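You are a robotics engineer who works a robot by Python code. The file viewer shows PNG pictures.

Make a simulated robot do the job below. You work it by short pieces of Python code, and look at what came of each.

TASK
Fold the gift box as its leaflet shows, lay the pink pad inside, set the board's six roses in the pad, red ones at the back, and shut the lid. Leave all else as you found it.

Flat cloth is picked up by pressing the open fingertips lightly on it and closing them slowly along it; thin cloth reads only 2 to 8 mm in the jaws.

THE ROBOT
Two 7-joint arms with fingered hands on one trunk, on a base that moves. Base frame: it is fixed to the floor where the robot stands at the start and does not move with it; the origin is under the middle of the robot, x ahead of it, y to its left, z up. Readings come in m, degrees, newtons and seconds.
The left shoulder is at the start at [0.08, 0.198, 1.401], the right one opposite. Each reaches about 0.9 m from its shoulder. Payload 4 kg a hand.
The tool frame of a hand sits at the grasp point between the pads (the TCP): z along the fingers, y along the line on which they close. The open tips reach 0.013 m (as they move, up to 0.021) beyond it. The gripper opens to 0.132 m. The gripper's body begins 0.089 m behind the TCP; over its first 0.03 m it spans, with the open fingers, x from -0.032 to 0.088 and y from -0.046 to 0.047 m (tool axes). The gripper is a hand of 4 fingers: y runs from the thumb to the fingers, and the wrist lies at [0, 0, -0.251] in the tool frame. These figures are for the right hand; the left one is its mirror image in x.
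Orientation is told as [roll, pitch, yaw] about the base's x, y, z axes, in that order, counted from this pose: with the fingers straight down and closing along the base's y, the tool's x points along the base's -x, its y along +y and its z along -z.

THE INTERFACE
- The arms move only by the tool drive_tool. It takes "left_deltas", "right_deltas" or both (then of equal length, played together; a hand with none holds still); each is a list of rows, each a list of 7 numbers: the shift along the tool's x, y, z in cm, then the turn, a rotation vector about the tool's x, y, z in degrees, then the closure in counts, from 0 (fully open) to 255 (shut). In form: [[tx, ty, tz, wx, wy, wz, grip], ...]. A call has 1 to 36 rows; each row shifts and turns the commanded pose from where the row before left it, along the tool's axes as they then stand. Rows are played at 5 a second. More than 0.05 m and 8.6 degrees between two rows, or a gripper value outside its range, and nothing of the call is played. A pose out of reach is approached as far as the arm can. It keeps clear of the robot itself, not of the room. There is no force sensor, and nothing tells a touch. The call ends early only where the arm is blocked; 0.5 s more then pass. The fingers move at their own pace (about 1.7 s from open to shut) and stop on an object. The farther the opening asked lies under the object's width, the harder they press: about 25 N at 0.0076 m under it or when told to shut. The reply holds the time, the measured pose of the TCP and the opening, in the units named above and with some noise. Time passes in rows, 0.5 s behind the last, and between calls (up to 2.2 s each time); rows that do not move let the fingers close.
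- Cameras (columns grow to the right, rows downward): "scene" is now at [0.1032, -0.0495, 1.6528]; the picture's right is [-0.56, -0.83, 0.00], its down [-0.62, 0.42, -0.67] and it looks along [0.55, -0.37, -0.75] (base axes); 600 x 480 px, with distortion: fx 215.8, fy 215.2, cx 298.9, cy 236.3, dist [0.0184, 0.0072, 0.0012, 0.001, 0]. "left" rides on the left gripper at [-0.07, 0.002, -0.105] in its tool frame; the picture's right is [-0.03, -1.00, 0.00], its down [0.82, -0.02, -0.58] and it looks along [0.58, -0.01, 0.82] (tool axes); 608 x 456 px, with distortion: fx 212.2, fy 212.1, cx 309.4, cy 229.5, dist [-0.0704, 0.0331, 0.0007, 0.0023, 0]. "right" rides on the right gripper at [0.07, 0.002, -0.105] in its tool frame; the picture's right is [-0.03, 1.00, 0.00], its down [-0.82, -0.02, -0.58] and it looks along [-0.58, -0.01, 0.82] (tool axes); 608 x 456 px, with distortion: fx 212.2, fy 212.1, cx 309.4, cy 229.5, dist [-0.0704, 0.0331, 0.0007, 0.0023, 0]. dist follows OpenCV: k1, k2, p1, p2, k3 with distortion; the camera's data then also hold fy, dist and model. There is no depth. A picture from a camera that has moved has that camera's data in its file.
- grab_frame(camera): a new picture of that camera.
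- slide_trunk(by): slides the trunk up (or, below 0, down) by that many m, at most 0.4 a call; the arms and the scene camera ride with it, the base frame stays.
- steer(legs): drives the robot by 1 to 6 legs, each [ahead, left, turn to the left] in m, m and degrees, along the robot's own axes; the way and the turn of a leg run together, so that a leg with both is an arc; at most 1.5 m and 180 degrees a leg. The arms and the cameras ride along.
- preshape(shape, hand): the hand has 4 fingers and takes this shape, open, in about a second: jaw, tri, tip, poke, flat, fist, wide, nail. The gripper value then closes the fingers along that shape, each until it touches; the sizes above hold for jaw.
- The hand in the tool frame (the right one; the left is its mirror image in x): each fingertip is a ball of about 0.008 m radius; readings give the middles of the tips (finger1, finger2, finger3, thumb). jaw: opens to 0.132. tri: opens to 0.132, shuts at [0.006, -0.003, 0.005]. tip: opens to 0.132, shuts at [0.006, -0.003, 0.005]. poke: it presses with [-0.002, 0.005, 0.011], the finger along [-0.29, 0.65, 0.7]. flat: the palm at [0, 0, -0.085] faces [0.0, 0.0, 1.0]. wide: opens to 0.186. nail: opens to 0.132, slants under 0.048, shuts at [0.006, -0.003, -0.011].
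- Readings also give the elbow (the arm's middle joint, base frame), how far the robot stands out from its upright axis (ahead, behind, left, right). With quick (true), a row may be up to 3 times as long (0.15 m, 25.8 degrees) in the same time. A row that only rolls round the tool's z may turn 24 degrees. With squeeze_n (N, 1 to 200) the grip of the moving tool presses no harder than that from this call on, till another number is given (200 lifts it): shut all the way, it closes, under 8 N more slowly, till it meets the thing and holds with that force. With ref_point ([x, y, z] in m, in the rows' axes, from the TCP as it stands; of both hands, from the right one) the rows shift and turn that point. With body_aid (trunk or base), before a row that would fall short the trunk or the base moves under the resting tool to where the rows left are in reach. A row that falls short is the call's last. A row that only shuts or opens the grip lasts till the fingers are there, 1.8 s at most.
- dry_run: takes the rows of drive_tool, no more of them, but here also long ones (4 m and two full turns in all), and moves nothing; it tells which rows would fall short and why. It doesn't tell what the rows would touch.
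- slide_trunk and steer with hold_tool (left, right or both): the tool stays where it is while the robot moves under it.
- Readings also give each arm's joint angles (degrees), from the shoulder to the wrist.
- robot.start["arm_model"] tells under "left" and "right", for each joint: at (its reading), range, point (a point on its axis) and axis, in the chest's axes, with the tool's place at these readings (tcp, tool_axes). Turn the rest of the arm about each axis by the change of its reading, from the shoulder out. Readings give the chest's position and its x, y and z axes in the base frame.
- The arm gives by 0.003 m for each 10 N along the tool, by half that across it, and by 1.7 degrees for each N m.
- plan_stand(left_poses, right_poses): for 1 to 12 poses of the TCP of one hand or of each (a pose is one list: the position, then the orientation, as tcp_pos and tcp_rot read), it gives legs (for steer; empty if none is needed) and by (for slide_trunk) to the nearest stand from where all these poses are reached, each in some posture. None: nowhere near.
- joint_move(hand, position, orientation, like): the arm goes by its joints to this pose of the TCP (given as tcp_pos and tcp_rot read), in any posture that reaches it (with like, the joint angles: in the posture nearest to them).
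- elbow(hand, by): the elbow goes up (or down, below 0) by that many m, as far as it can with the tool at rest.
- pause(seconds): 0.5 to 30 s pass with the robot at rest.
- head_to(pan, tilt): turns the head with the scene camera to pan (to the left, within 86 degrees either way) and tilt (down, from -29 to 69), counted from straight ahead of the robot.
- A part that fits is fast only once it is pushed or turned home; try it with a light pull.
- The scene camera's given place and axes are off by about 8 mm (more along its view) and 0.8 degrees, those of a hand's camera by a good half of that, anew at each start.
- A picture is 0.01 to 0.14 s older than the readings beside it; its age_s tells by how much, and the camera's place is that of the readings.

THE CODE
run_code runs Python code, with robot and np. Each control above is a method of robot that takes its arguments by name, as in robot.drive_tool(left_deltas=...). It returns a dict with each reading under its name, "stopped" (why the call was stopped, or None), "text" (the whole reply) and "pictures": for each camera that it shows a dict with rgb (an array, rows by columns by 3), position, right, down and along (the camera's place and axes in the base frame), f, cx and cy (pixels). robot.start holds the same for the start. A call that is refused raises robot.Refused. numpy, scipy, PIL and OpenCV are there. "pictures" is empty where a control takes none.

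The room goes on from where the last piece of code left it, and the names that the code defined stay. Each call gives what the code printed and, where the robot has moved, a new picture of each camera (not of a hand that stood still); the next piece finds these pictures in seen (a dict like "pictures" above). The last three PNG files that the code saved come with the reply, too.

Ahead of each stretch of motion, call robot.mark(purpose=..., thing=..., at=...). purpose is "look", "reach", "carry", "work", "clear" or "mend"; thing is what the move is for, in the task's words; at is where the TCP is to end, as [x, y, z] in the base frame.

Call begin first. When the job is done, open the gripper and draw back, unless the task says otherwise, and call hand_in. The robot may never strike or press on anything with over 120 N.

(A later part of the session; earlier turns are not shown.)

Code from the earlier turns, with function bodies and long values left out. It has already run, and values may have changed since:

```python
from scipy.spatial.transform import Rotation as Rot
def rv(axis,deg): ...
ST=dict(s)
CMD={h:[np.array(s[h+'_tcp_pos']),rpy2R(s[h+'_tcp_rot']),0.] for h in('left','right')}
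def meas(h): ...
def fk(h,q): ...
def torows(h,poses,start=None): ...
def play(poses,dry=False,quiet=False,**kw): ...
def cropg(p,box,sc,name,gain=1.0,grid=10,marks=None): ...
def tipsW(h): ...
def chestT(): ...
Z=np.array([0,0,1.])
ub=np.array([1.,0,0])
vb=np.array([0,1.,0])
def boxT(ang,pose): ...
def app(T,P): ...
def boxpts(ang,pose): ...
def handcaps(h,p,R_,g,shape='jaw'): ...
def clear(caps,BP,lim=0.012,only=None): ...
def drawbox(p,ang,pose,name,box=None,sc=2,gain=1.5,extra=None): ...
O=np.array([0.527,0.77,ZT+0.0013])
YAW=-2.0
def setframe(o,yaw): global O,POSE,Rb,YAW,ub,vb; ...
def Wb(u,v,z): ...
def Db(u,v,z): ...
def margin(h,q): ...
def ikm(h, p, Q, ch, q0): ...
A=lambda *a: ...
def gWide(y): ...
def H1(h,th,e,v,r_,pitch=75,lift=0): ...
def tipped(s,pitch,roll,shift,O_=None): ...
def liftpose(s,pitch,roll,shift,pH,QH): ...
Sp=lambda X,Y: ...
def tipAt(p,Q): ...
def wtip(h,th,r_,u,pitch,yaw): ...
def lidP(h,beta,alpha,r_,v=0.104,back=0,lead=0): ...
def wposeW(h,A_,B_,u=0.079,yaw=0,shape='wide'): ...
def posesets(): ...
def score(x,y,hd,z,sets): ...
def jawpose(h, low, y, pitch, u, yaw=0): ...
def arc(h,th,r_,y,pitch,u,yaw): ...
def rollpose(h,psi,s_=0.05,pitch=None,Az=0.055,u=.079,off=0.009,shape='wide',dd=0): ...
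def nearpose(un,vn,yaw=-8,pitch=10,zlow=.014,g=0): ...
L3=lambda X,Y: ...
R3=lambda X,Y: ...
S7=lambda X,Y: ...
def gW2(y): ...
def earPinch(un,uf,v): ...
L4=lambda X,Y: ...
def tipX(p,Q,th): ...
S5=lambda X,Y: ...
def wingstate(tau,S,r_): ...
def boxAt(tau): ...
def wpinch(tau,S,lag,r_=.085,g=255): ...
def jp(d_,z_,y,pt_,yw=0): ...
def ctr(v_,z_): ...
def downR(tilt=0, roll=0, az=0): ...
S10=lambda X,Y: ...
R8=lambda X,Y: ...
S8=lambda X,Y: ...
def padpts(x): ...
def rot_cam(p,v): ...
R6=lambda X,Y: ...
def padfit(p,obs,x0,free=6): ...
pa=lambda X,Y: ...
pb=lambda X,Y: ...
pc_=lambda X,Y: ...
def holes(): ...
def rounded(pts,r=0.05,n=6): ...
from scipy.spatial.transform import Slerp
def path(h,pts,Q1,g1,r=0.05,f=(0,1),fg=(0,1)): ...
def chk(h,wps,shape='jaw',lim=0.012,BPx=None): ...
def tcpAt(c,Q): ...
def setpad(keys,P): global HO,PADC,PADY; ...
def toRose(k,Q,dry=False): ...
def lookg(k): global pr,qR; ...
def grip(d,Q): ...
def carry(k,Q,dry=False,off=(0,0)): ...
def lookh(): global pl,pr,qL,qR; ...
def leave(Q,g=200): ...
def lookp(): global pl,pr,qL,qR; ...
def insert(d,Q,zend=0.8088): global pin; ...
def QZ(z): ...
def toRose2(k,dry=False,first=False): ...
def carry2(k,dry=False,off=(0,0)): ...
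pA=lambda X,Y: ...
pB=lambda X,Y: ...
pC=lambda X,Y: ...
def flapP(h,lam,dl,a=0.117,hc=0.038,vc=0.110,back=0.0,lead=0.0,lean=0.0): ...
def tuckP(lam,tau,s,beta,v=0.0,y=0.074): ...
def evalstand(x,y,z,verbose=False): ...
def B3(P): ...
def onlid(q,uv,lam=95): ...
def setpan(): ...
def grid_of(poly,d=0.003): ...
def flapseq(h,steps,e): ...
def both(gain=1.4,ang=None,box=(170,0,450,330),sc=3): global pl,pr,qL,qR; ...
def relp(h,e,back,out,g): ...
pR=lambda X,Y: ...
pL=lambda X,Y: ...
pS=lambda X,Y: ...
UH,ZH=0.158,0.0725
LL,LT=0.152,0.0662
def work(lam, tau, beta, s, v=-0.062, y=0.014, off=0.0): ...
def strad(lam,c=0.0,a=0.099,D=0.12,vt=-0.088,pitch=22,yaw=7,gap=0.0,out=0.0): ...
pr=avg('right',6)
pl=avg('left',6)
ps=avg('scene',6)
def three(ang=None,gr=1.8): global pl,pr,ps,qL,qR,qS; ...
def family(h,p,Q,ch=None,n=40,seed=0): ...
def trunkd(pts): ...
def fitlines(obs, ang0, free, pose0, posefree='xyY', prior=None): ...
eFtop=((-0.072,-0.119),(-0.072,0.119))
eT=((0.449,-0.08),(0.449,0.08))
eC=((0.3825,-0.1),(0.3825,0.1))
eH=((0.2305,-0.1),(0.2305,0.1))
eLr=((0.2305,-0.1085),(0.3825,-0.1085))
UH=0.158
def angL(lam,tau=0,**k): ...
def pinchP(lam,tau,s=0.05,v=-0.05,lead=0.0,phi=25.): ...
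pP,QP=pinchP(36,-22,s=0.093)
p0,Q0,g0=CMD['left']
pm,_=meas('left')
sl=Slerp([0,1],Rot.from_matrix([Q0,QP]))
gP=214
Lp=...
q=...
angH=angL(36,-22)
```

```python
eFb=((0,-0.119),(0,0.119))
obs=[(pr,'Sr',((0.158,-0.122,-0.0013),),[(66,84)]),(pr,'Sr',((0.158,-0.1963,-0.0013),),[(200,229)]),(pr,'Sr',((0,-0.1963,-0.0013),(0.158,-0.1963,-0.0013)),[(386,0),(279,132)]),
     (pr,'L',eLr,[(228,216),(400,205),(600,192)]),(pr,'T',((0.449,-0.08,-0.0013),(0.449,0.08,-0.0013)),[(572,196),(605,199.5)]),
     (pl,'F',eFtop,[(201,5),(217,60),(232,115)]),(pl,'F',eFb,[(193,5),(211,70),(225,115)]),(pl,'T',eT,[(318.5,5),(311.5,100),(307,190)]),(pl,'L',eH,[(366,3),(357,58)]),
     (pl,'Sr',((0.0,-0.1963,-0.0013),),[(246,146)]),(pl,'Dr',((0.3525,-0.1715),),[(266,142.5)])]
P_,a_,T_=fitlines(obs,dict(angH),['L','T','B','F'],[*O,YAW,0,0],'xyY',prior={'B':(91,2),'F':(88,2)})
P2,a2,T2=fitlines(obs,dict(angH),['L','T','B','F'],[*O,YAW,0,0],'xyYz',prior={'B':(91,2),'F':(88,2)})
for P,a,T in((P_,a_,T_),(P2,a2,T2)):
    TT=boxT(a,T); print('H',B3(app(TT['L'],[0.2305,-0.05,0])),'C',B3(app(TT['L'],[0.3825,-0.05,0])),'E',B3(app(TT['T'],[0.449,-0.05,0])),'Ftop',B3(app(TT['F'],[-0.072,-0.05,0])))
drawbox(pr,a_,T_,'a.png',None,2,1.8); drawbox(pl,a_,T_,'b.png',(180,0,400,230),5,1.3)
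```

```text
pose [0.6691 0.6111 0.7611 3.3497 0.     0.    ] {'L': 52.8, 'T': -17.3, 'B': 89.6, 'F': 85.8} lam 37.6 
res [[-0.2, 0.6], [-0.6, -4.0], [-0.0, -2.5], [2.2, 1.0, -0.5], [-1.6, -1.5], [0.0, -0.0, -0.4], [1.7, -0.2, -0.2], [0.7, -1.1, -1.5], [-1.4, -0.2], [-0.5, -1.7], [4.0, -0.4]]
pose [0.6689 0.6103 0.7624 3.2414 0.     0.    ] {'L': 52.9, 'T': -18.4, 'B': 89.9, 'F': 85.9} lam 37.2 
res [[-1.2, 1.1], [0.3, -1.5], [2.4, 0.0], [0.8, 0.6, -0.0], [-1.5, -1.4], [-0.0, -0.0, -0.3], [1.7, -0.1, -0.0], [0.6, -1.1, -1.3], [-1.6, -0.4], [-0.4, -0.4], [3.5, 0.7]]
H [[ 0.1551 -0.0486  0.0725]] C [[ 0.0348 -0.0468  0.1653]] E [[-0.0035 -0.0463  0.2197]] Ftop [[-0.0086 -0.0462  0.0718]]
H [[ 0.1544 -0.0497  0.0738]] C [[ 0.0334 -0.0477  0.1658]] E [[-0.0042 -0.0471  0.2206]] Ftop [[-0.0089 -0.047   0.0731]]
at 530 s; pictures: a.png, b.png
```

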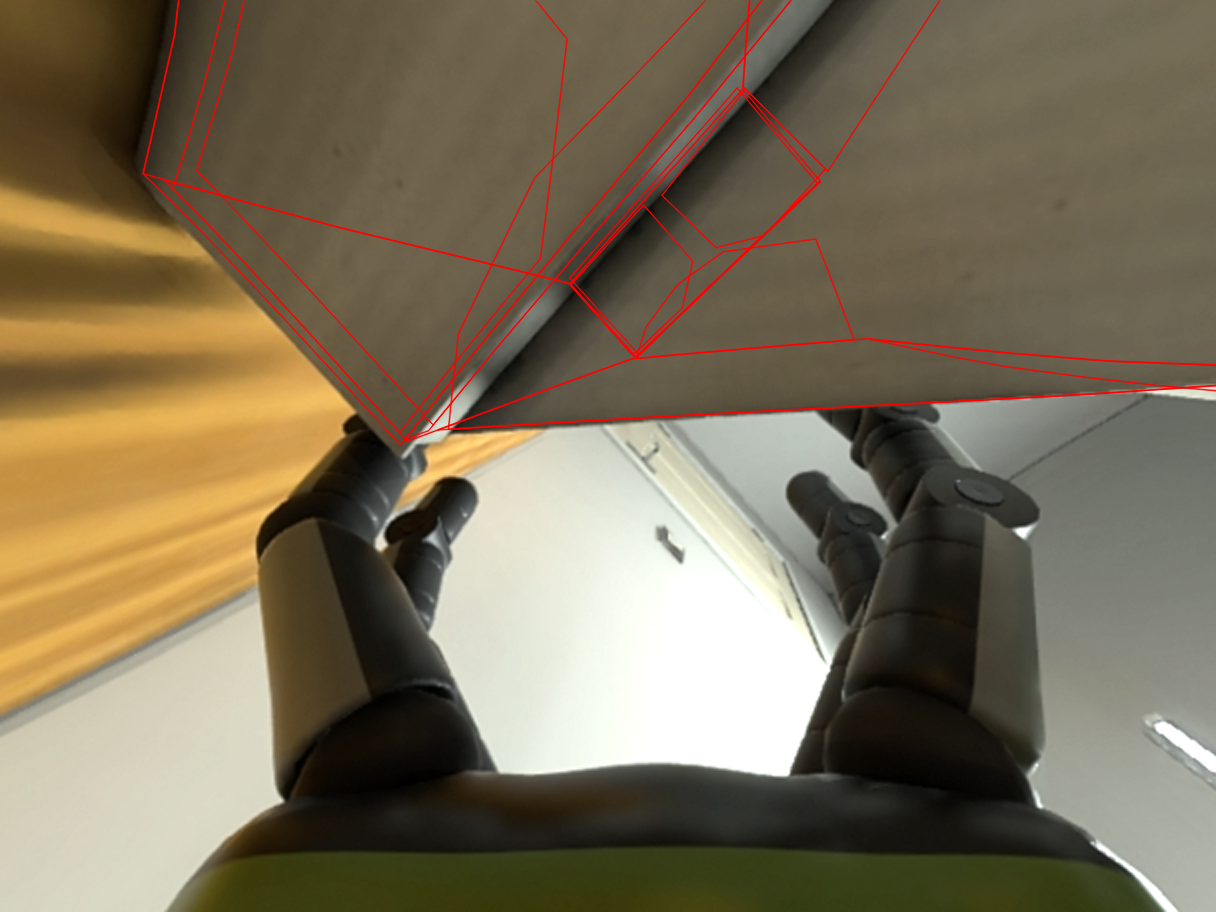

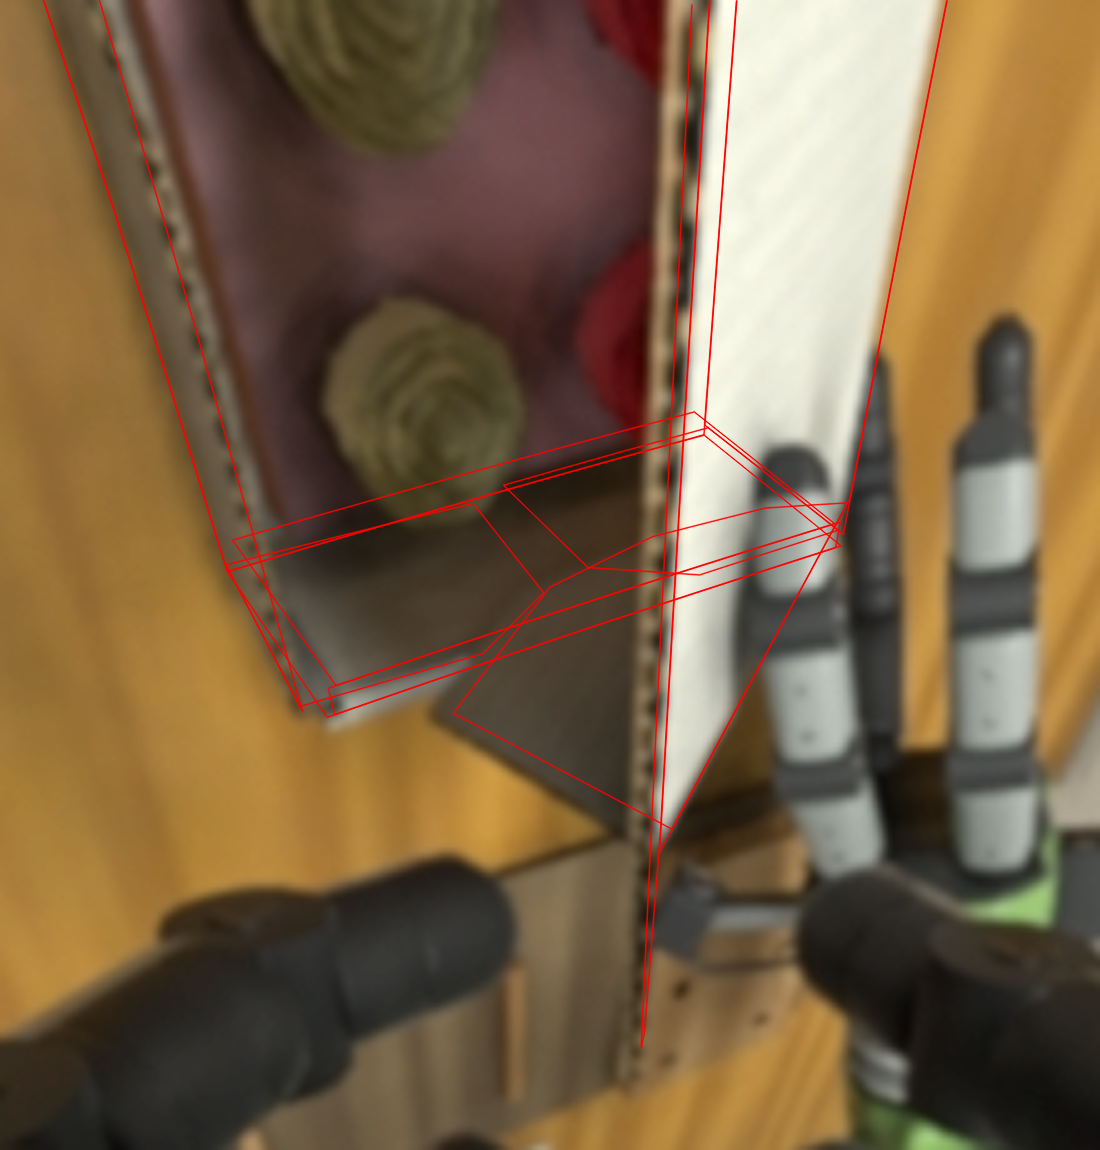

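```python
setframe(A(0.669,0.6103,0.7615),3.3); angH.update(B=90,F=86); LAM=36.7
Lp=[(*pinchP(LAM,-20,s=s),g) for s,g in((0.086,214),(0.073,214),(0.060,222),(0.051,232),(0.047,238))]
Lp+=[(*pinchP(LAM,-20,s=0.047),255)]*2
taus=[-18,-14,-9.5,-5,-0.5,4.5,10,16,22,28,31]
leadf=lambda t:float(np.interp(t,[-20,-5,8,30,50,70],[0,9,11,6,-3,-12]))
Lp2=[(*pinchP(LAM,t,s=0.047,lead=leadf(t)),255) for t in taus]
print(np.array(torows('left',Lp+Lp2)).round(1))
play({'left':Lp+Lp2},dry=True)
```

```text
[[ -0.5   0.3   0.2   0.9   0.5   1.2 214. ]
 [ -0.5  -0.    1.2   0.    0.    0.  214. ]
 [ -0.5   0.    1.2   0.    0.    0.  222. ]
 [ -0.4  -0.    0.8   0.    0.    0.  232. ]
 [ -0.2   0.    0.4   0.    0.    0.  238. ]
 [  0.    0.    0.    0.    0.    0.  255. ]
 [  0.    0.    0.    0.    0.    0.  255. ]
 [ -0.    0.2   0.    2.9  -0.    1.4 255. ]
 [ -0.    0.4   0.    5.8   0.    2.7 255. ]
 [  0.    0.4  -0.    6.5  -0.    3.  255. ]
 [  0.    0.4  -0.    6.5  -0.    3.  255. ]
 [  0.    0.4  -0.    4.7   0.    2.2 255. ]
 [  0.    0.5  -0.    5.2  -0.    2.4 255. ]
 [  0.    0.5  -0.1   5.1  -0.    2.4 255. ]
 [  0.    0.5  -0.1   4.2   0.    2.  255. ]
 [  0.    0.5  -0.    4.2  -0.    2.  255. ]
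 [  0.    0.5  -0.    4.2   0.    2.  255. ]
 [  0.    0.3  -0.    1.9   0.    0.9 255. ]]
every row is in reach
left fingertips at the last pose, as now bent (base frame): [[0.667, 0.576, 0.907], [0.655, 0.542, 0.907], [0.654, 0.543, 0.953], [0.667, 0.576, 0.953]]
at 530 s; pictures: scene
```

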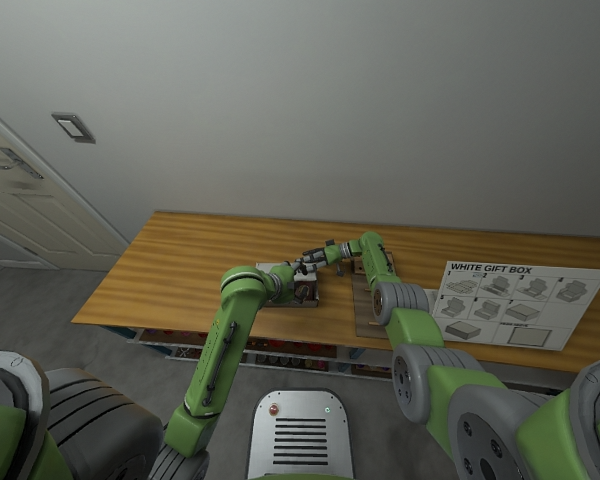

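```python
robot.mark(purpose='reach',thing="lid's tuck flap",at=[float(x) for x in Lp[-1][0]])
r=play({'left':Lp}); print(ST['left_fingertips'])
if not r['stopped'] and 0.0<=ST['left_opening']<0.008:
    robot.mark(purpose='work',thing="lid's tuck flap",at=[float(x) for x in Lp2[-1][0]])
    r=play({'left':Lp2}); angH=angL(LAM,31); print(ST['left_fingertips'],B3(tipsW('left')),B3(tipsW('right')))
three()
```

```text
left [0.6778 0.5616 0.9663] [-35.8  20.6  79.2] open 0.0108 err mm [-1.8 -1.3 -1.6] deg 0.3 q [-19.7, -41.9, 54.0, 106.4, 41.6, -95.4, -136.0]
right [0.8157 0.5493 0.8716] [ 60.7 -40.9  25.8] open 0.1068 err mm [ 2.5 -0.6  1.7] deg 0.5 q [5.0, 26.7, 25.3, 18.7, 102.1, -109.5, -120.5]
t 532.4 base [0.2392, 0.5347, 2.3] chest [0.2435, 0.5316, 1.3264]
[[-0.0182, 0.0048, 0.0019], [0.0178, 0.0062, 0.0021], [0.0179, -0.0071, 0.0024], [-0.0177, -0.0072, 0.0017]]
at 532 s; pictures: scene, left, a.png, b.png, c.png
```

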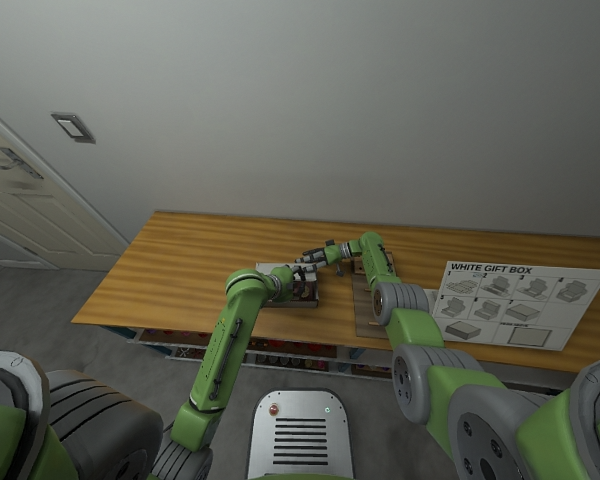

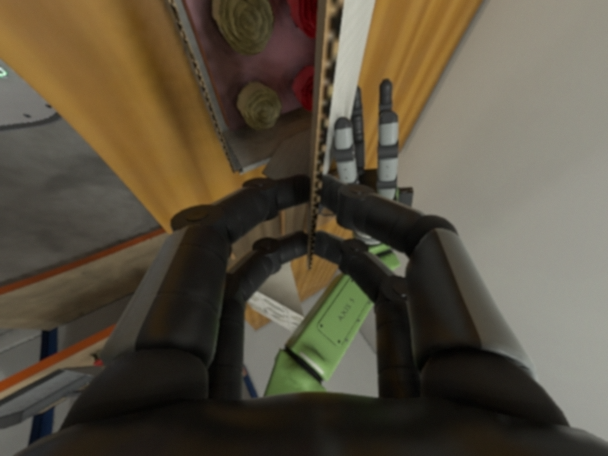

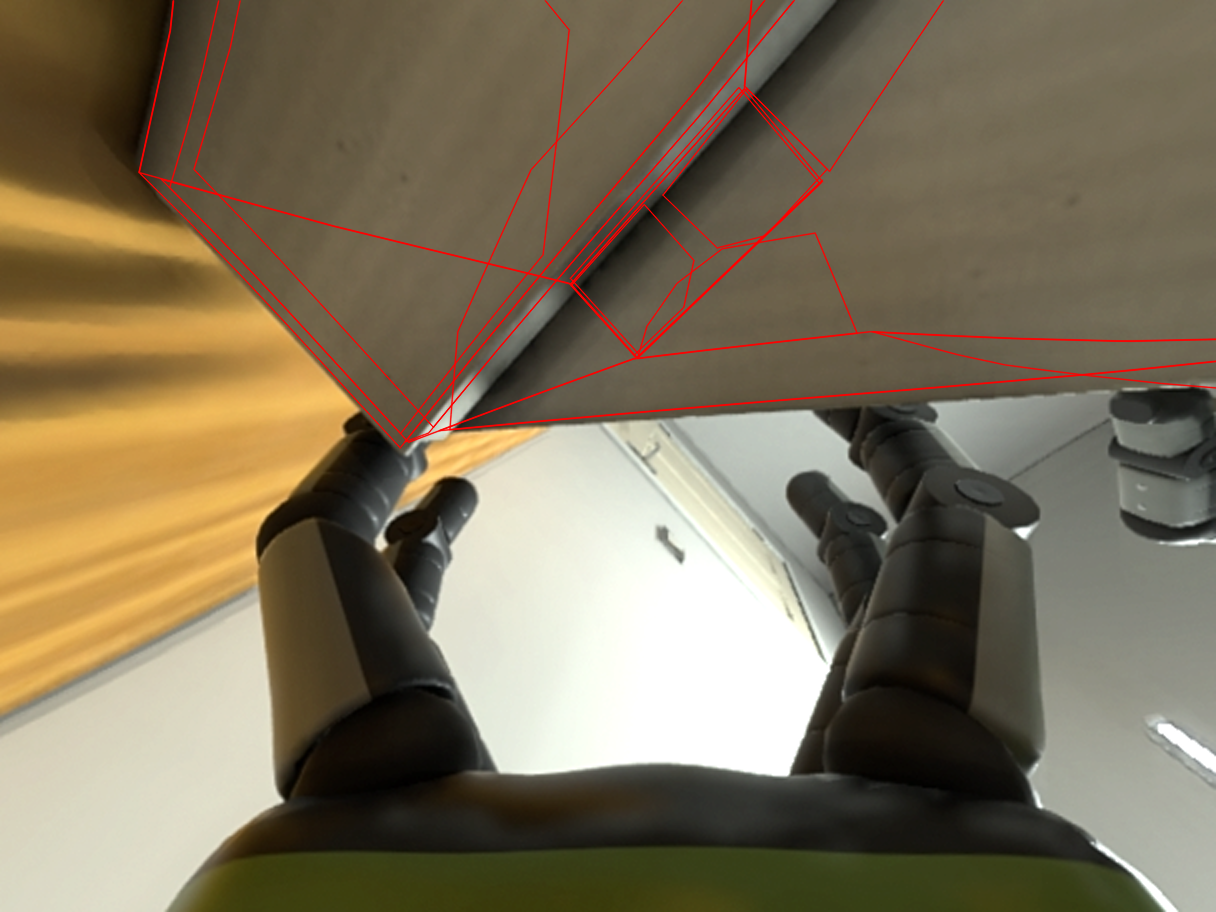

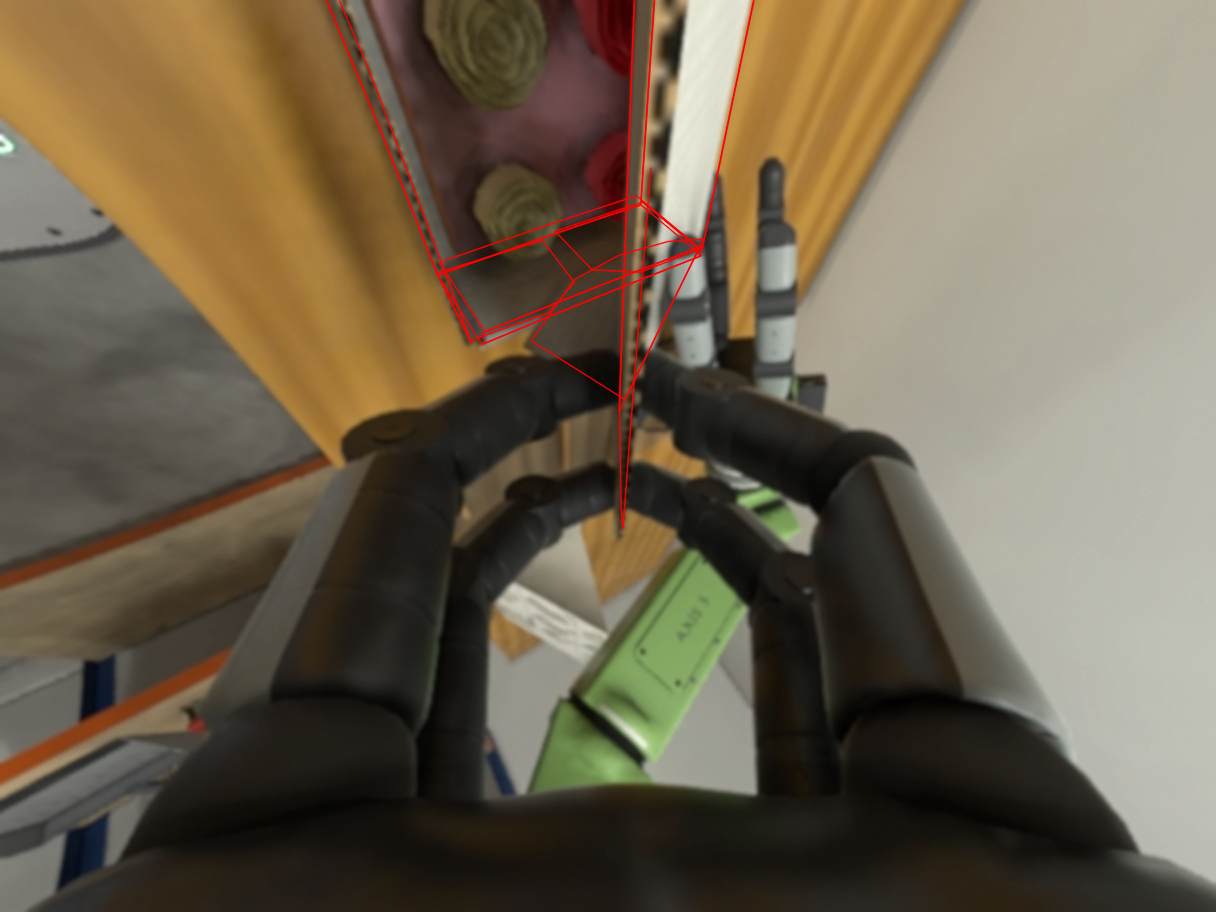

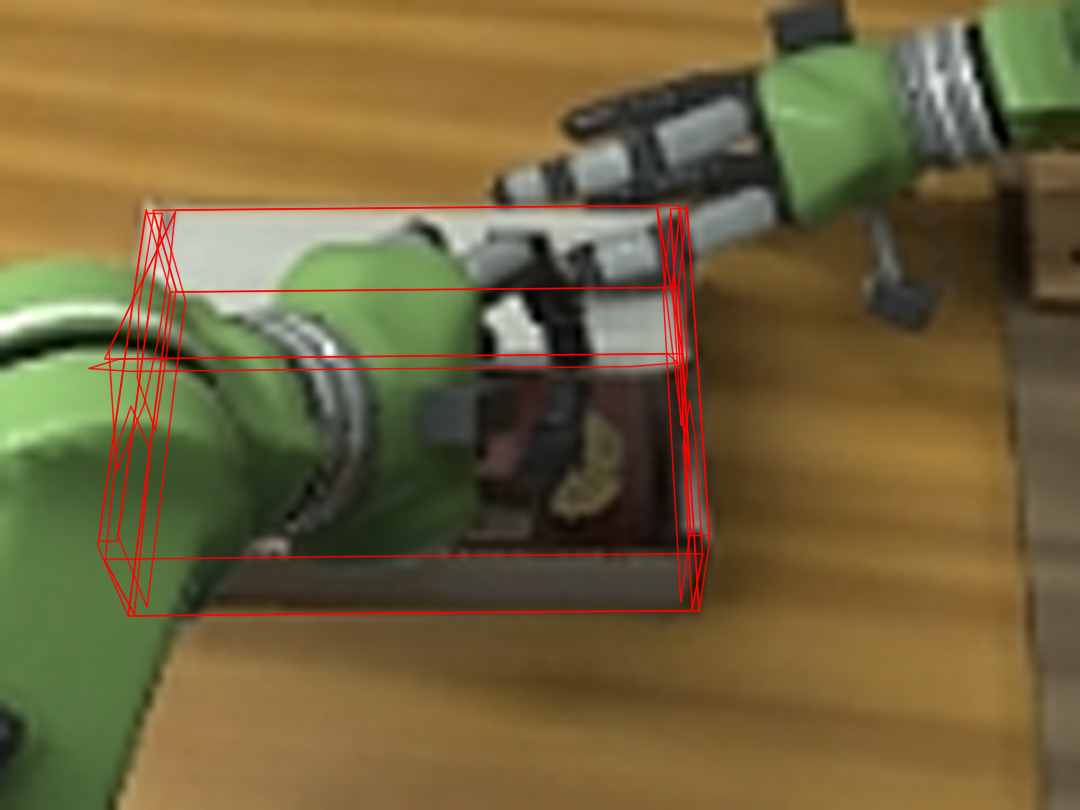

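```python
LAM=37.2
Lp2=[(*pinchP(LAM,t,s=0.047,lead=leadf(t)),255) for t in taus]
robot.mark(purpose='work',thing="lid's tuck flap",at=[float(x) for x in Lp2[-1][0]])
r=play({'left':Lp2}); angH=angL(LAM,31); print(ST['left_fingertips'],B3(tipsW('left')),B3(tipsW('right')))
three()
```

```text
left [0.6567 0.5622 0.931 ] [-89.4   0.8  68.2] open 0.0099 err mm [-0.8  0.5 -0. ] deg 0.5 q [-38.2, -28.6, -10.7, 118.6, -120.4, -19.7, -47.5]
right [0.8127 0.5482 0.8706] [ 60.4 -41.   26. ] open 0.1062 err mm [-0.5 -1.7  0.7] deg 0.3 q [5.0, 26.7, 25.2, 18.8, 102.0, -109.3, -120.8]
t 535.9 base [0.2393, 0.5347, 2.3] chest [0.2431, 0.5317, 1.3264]
[[-0.0183, 0.0052, 0.0026], [0.018, 0.0041, 0.0012], [0.0172, -0.0082, 0.0032], [-0.0177, -0.0072, 0.0017]] [[-0.005  -0.0319  0.164 ]
 [-0.0217 -0.0642  0.1656]
 [-0.0193 -0.0642  0.1779]
 [-0.0059 -0.0319  0.1764]] [[ 0.0827 -0.0558  0.1364]
 [ 0.1081 -0.0463  0.159 ]
 [ 0.1962 -0.0739  0.0793]
 [ 0.1712 -0.0851  0.056 ]]
at 536 s; pictures: scene, left, a.png, b.png, c.png
```

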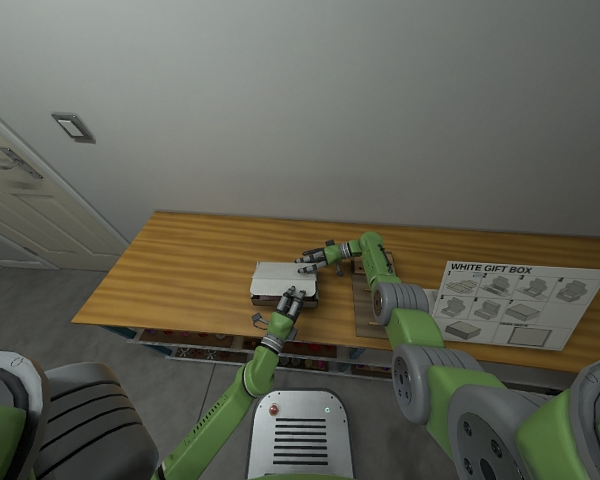

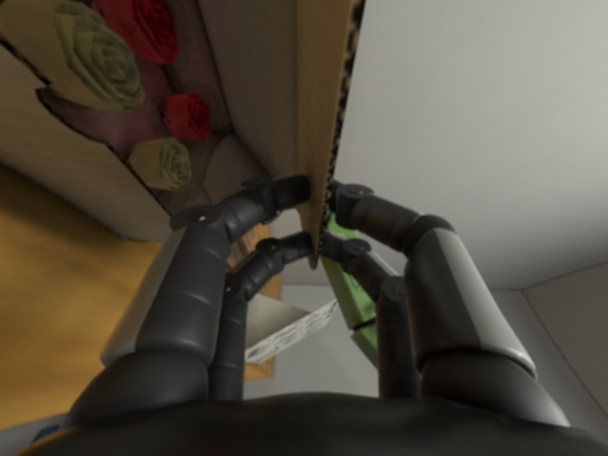

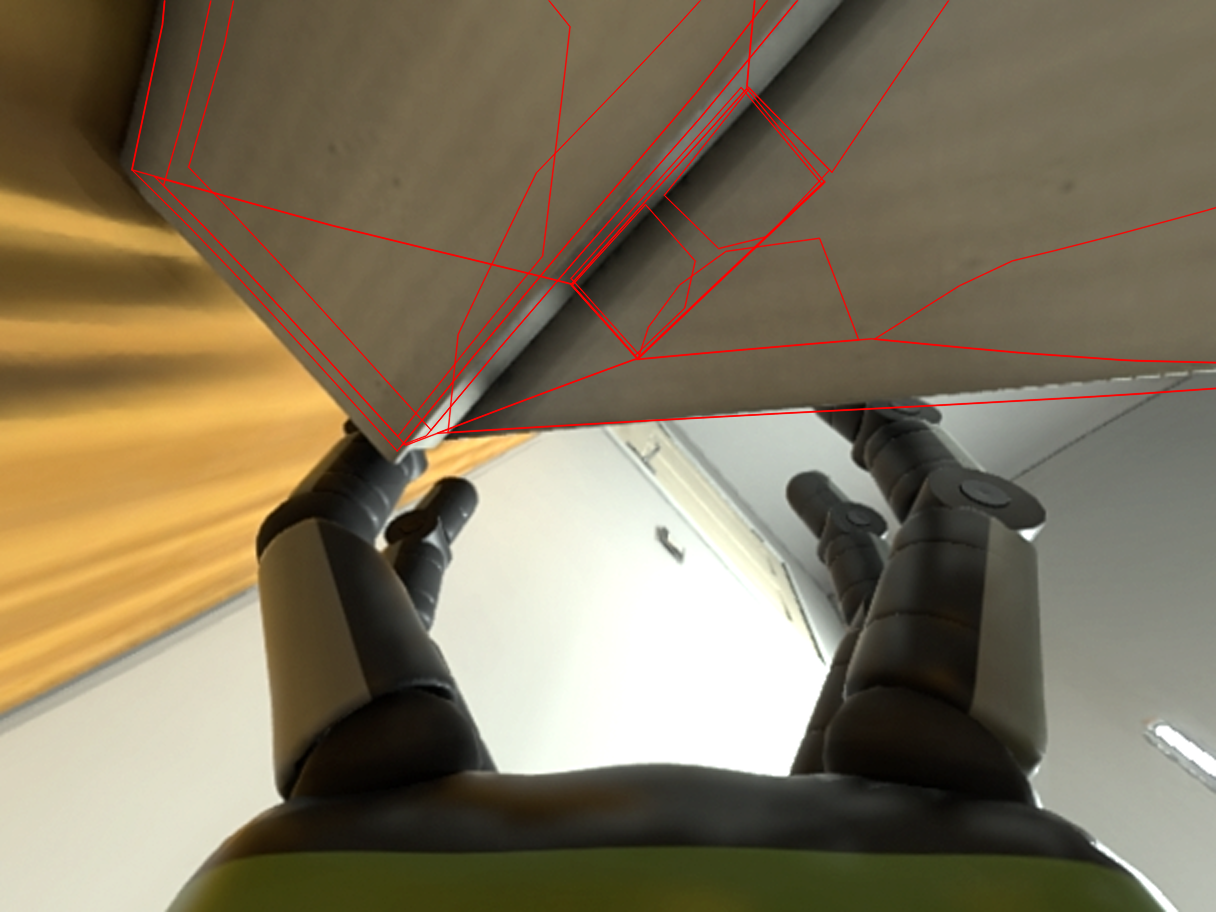

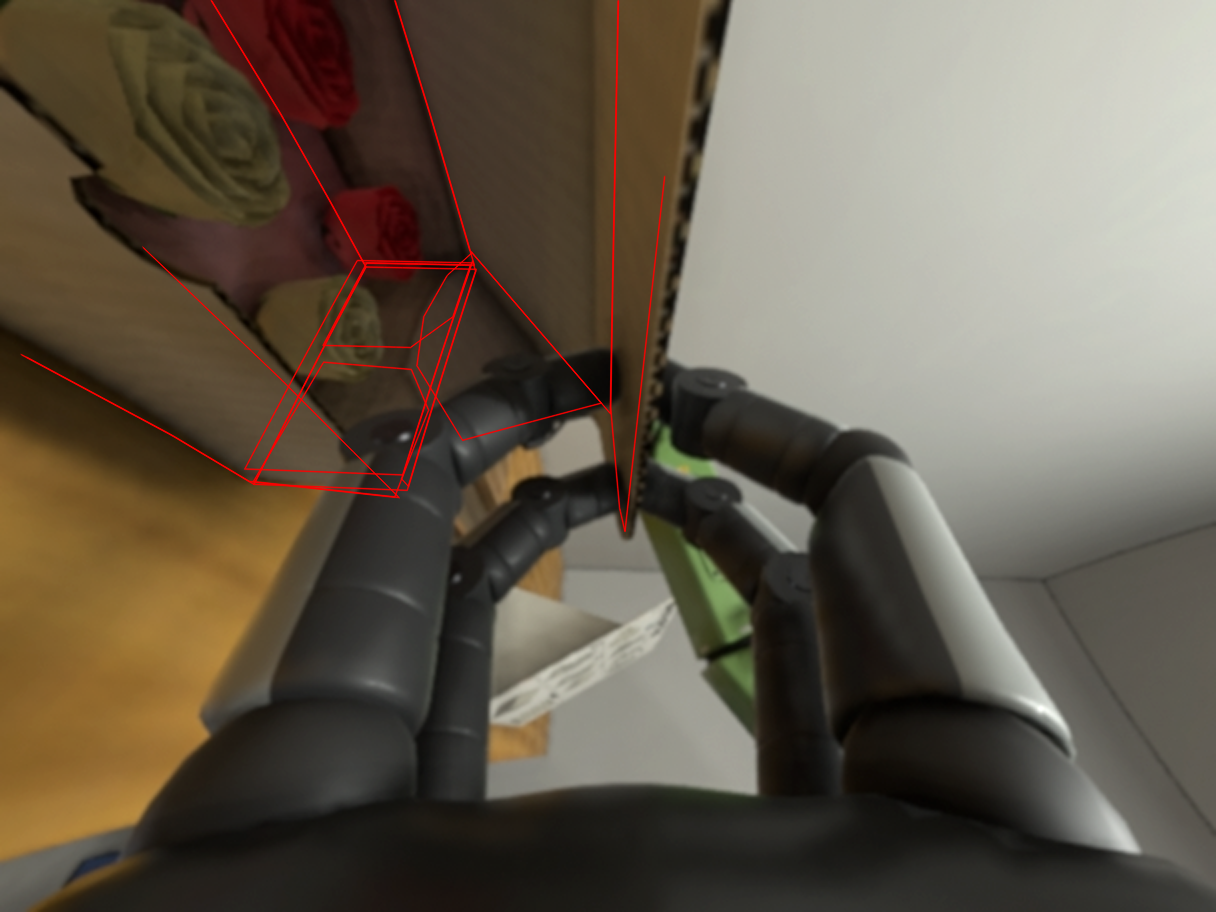

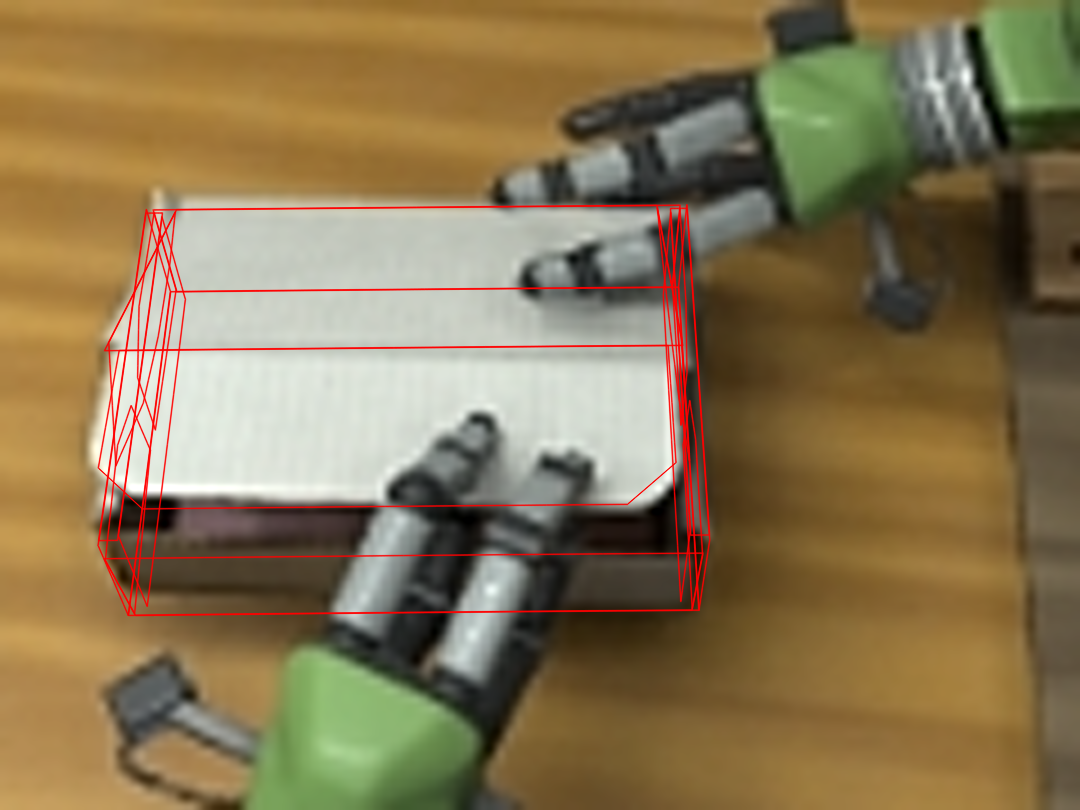

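```python
cropg(pr,(40,0,608,260),2,'a.png',1.9,20)
cropg(pl,(0,0,400,280),3,'b.png',2.0,20)
cropg(ps,(240,250,330,320),12,'c.png',1.3,10)
```

```text
at 536 s; pictures: a.png, b.png, c.png
```

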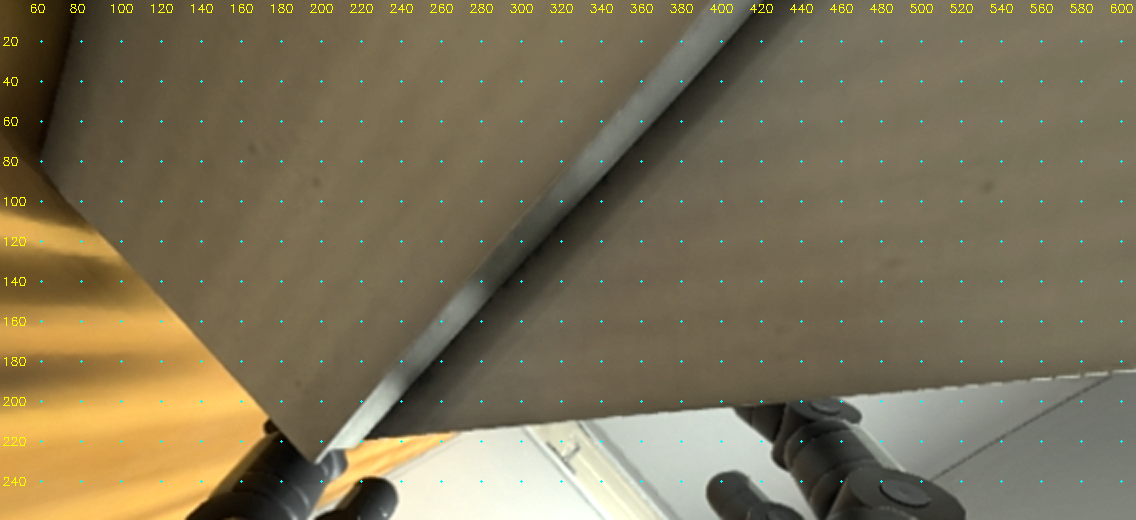

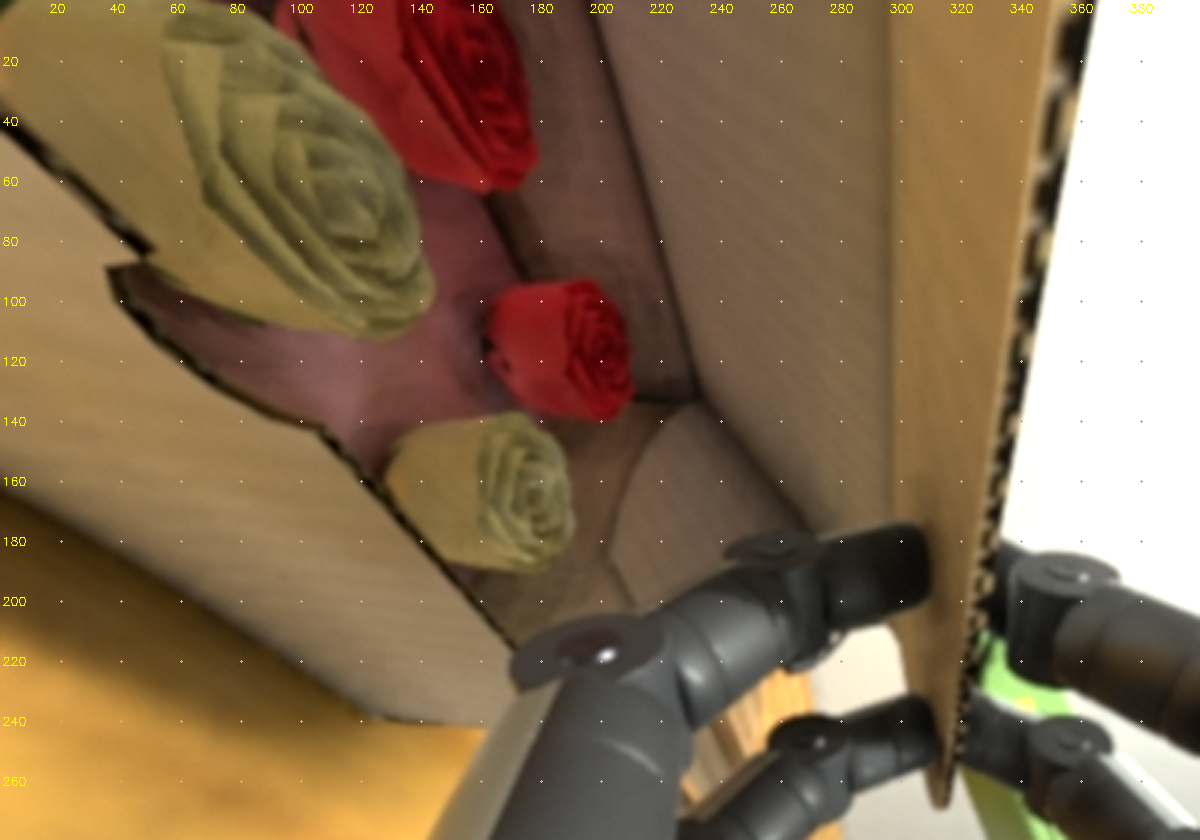

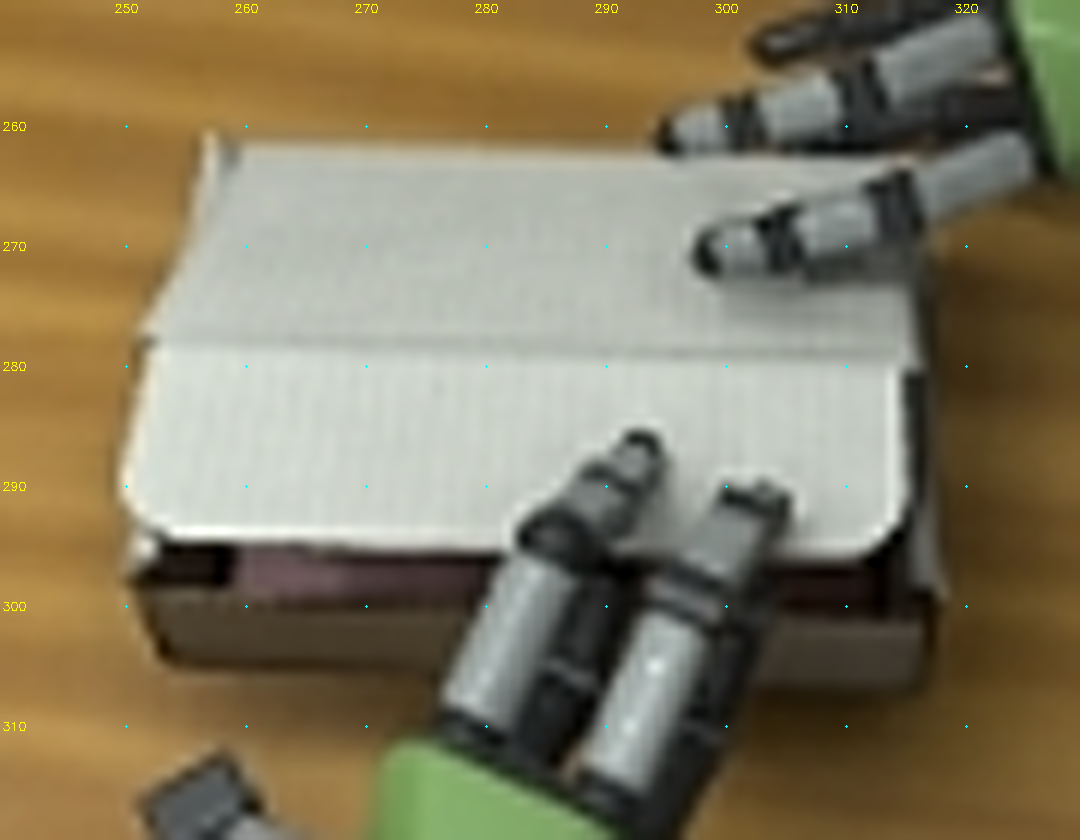

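```python
obs=[(pr,'Sr',((0.158,-0.122,-0.0013),),[(60,84)]),(pr,'Sr',((0.158,-0.1963,-0.0013),),[(197,231)]),(pr,'Sr',((0,-0.1963,-0.0013),(0.158,-0.1963,-0.0013)),[(390,0),(279,134)]),
     (pr,'L',eLr,[(228,218),(400,203),(600,185)]),
     (pl,'F',eFtop,[(5,41),(48,81),(110,145),(165,210)]),(pl,'F',((0,-0.119,-0.0013),(0,0.119,-0.0013)),[(3,166),(60,199),(122,237)]),(pl,'T',eT,[(358,5),(339,100),(329,170)]),
     (pl,'L',((0.2305,-0.1,0.0013),(0.2305,0.1,0.0013)),[(197,3),(217,70),(231,128)]),(pl,'L',((0.3825,-0.1,0.0013),(0.3825,0.1,0.0013)),[(296,5),(297,100),(297.5,165)]),
     (ps,'L',eC,[(255,278),(310,279.3)]),(ps,'L',eH,[(262,262),(295,262.6)]),(ps,'T',eT,[(257,294),(308,295.8)]),(ps,'F',((-0.072,0.119),),[(250.5,298)]),(ps,'F',((-0.072,-0.119),),[(317,301)])]
P_,a_,T_=fitlines(obs,dict(angH),['L','T','B','F'],[*O,YAW,0,0],'xyY',prior={'B':(91,2),'F':(88,2)})
P2,a2,T2=fitlines(obs,dict(angH),['L','T','B','F'],[*O,YAW,0,0],'xyYzSR',prior={'B':(91,2),'F':(88,2)})
def keyp(a,T,v=-0.05):
    TT=boxT(a,T); print('H',B3(app(TT['L'],[0.2305,v,0])),'C',B3(app(TT['L'],[0.3825,v,0])),'E',B3(app(TT['T'],[0.449,v,0])),'Ftop',B3(app(TT['F'],[-0.072,v,0])))
keyp(a_,T_); keyp(a2,T2)
```

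```text
pose [0.6731 0.6144 0.7615 1.9209 0.     0.    ] {'L': 55.4, 'T': 23.4, 'B': 89.2, 'F': 87.6} lam 35.4 
res [[-0.3, 1.8], [-0.6, -1.0], [1.9, -1.0], [-0.1, 0.8, 0.7], [0.4, 0.4, -0.1, -2.3], [1.2, 0.6, 1.0], [2.6, -0.8, -0.6], [-1.1, -1.1, -3.3], [-0.2, -0.5, -0.9], [-0.2, -0.5], [-0.5, -0.6], [-0.0, -0.6], [-0.1, 0.6], [-0.4, -0.6]]
pose [ 0.6728  0.6143  0.7621  2.0222  0.297  -0.0137] {'L': 55.6, 'T': 23.4, 'B': 89.2, 'F': 87.2} lam 35.2 
res [[-0.2, 1.2], [-1.0, -1.1], [2.5, -0.9], [0.0, 0.7, 0.5], [0.5, 0.4, -0.2, -2.5], [1.2, 0.5, 0.8], [2.6, -0.8, -0.6], [-0.9, -1.0, -3.2], [-0.1, -0.4, -0.9], [-0.2, -0.6], [-0.5, -0.6], [-0.0, -0.7], [-0.1, 0.7], [-0.4, -0.6]]
H [[ 0.1621 -0.0499  0.0725]] C [[ 0.0382 -0.0469  0.1606]] E [[-0.0268 -0.0454  0.1744]] Ftop [[ 0.0001 -0.046   0.0719]]
H [[ 0.1622 -0.0498  0.0722]] C [[ 0.0385 -0.047   0.1605]] E [[-0.0265 -0.0455  0.1744]] Ftop [[-0.0003 -0.0461  0.0725]]
at 536 s; pictures: none, as the robot has not moved
```

```python
setframe(A(0.673,0.6143,0.7615),2.0); angH.update(B=89.3,F=87.5); UH=0.1588; LAM=35.3
def creaseC(lam,v): l=np.radians(lam); return Wb(UH,v,ZH)+LL*(-np.cos(l)*ub+np.sin(l)*Z)
p0,Q0,_=CMD['left']; P0=p0+Q0@A(0,0,0.003); C0=creaseC(LAM,B3(P0)[0,1]); print(B3(P0),B3(C0),np.linalg.norm(P0-C0))
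Lp=[]; q=np.array(ST['left_joint angles'])
for th in [2,6.5,12,17.5,23,28.5,34,39,43,45]:
    thh=th*19/45; Q=rv(vb,-thh)@Q0; P=C0+rv(vb,-th)@(P0-C0); p=P-Q@A(0,0,0.003); Lp.append((p,Q,255))
    q,e=ikm('left',p,Q,chestT(),q); print(th,B3(P),q.round(),trunkd(fk('left',q)[2]).round(3),clear(handcaps('left',p,Q,255,'wide'),boxpts(angL(LAM,23.4+th),POSE),0.03,only=['F','Sr','Sl','Dr']))
robot.mark(purpose='work',thing="lid's tuck flap",at=[float(x) for x in Lp[-1][0]])
r=play({'left':Lp}); angH=angL(LAM,68); print(ST['left_fingertips'],B3(tipsW('left')),B3(tipsW('right')))
three()
```

```text
[[-0.0146 -0.0533  0.1695]] [[ 0.0347 -0.0533  0.1603]] 0.050218918795061934
2 [[-0.0149 -0.0533  0.1678]] [ -38.  -33.   -1.  112. -125.  -21.  -43.] 0.081 {}
6.5 [[-0.0153 -0.0533  0.1638]] [ -38.  -32.   -1.  110. -132.  -24.  -35.] 0.081 {}
12 [[-0.0155 -0.0533  0.159 ]] [ -38.  -31.   -1.  106. -138.  -28.  -28.] 0.081 {}
17.5 [[-0.0151 -0.0533  0.1542]] [ -37.  -30.   -1.  103. -143.  -32.  -22.] 0.082 {}
23 [[-0.0143 -0.0533  0.1495]] [ -37.  -29.   -1.   99. -146.  -36.  -17.] 0.082 {}
28.5 [[-0.013  -0.0533  0.1448]] [ -36.  -27.   -1.   96. -149.  -41.  -13.] 0.083 {}
34 [[-0.0113 -0.0533  0.1403]] [ -35.  -26.   -1.   92. -152.  -45.   -9.] 0.084 {'F': (25.5, '-f1')}
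39 [[-0.0094 -0.0533  0.1364]] [ -34.  -41.   35.   64. -153.  -56.   -3.] 0.084 {'F': (19.9, '-f1')}
43 [[-0.0076 -0.0533  0.1334]] [ -34.  -45.   53.   42. -152.  -66.    3.] 0.085 {'F': (15.2, '-f1')}
45 [[-0.0066 -0.0533  0.1319]] [ -33.  -47.   65.   26. -151.  -74.    7.] 0.085 {'F': (12.9, '-f1')}
left [0.6625 0.5629 0.893 ] [-107.    -7.3   69.2] open 0.01 err mm [-3.1  0.9  0.5] deg 0.2 q [-33.6, -15.0, -16.0, 91.5, -154.9, -54.9, -2.7]
right [0.8159 0.5475 0.8719] [ 59.9 -41.7  26.5] open 0.1075 err mm [ 2.7 -2.4  2. ] deg 0.6 q [5.0, 27.2, 24.7, 18.8, 101.9, -109.3, -121.5]
t 538.3 base [0.2392, 0.5347, 2.3] chest [0.2428, 0.5315, 1.3264]
[[-0.0182, 0.005, 0.0024], [0.018, 0.0041, 0.0012], [0.0179, -0.008, 0.0029], [-0.0177, -0.0072, 0.0017]] [[-0.0016 -0.0353  0.1298]
 [-0.0169 -0.068   0.1257]
 [-0.0192 -0.0685  0.1377]
 [-0.0063 -0.0355  0.1411]] [[ 0.0826 -0.0588  0.1369]
 [ 0.1074 -0.0485  0.1598]
 [ 0.1973 -0.0739  0.0814]
 [ 0.1756 -0.087   0.0547]]
at 538 s; pictures: scene, left, a.png, b.png, c.png
```

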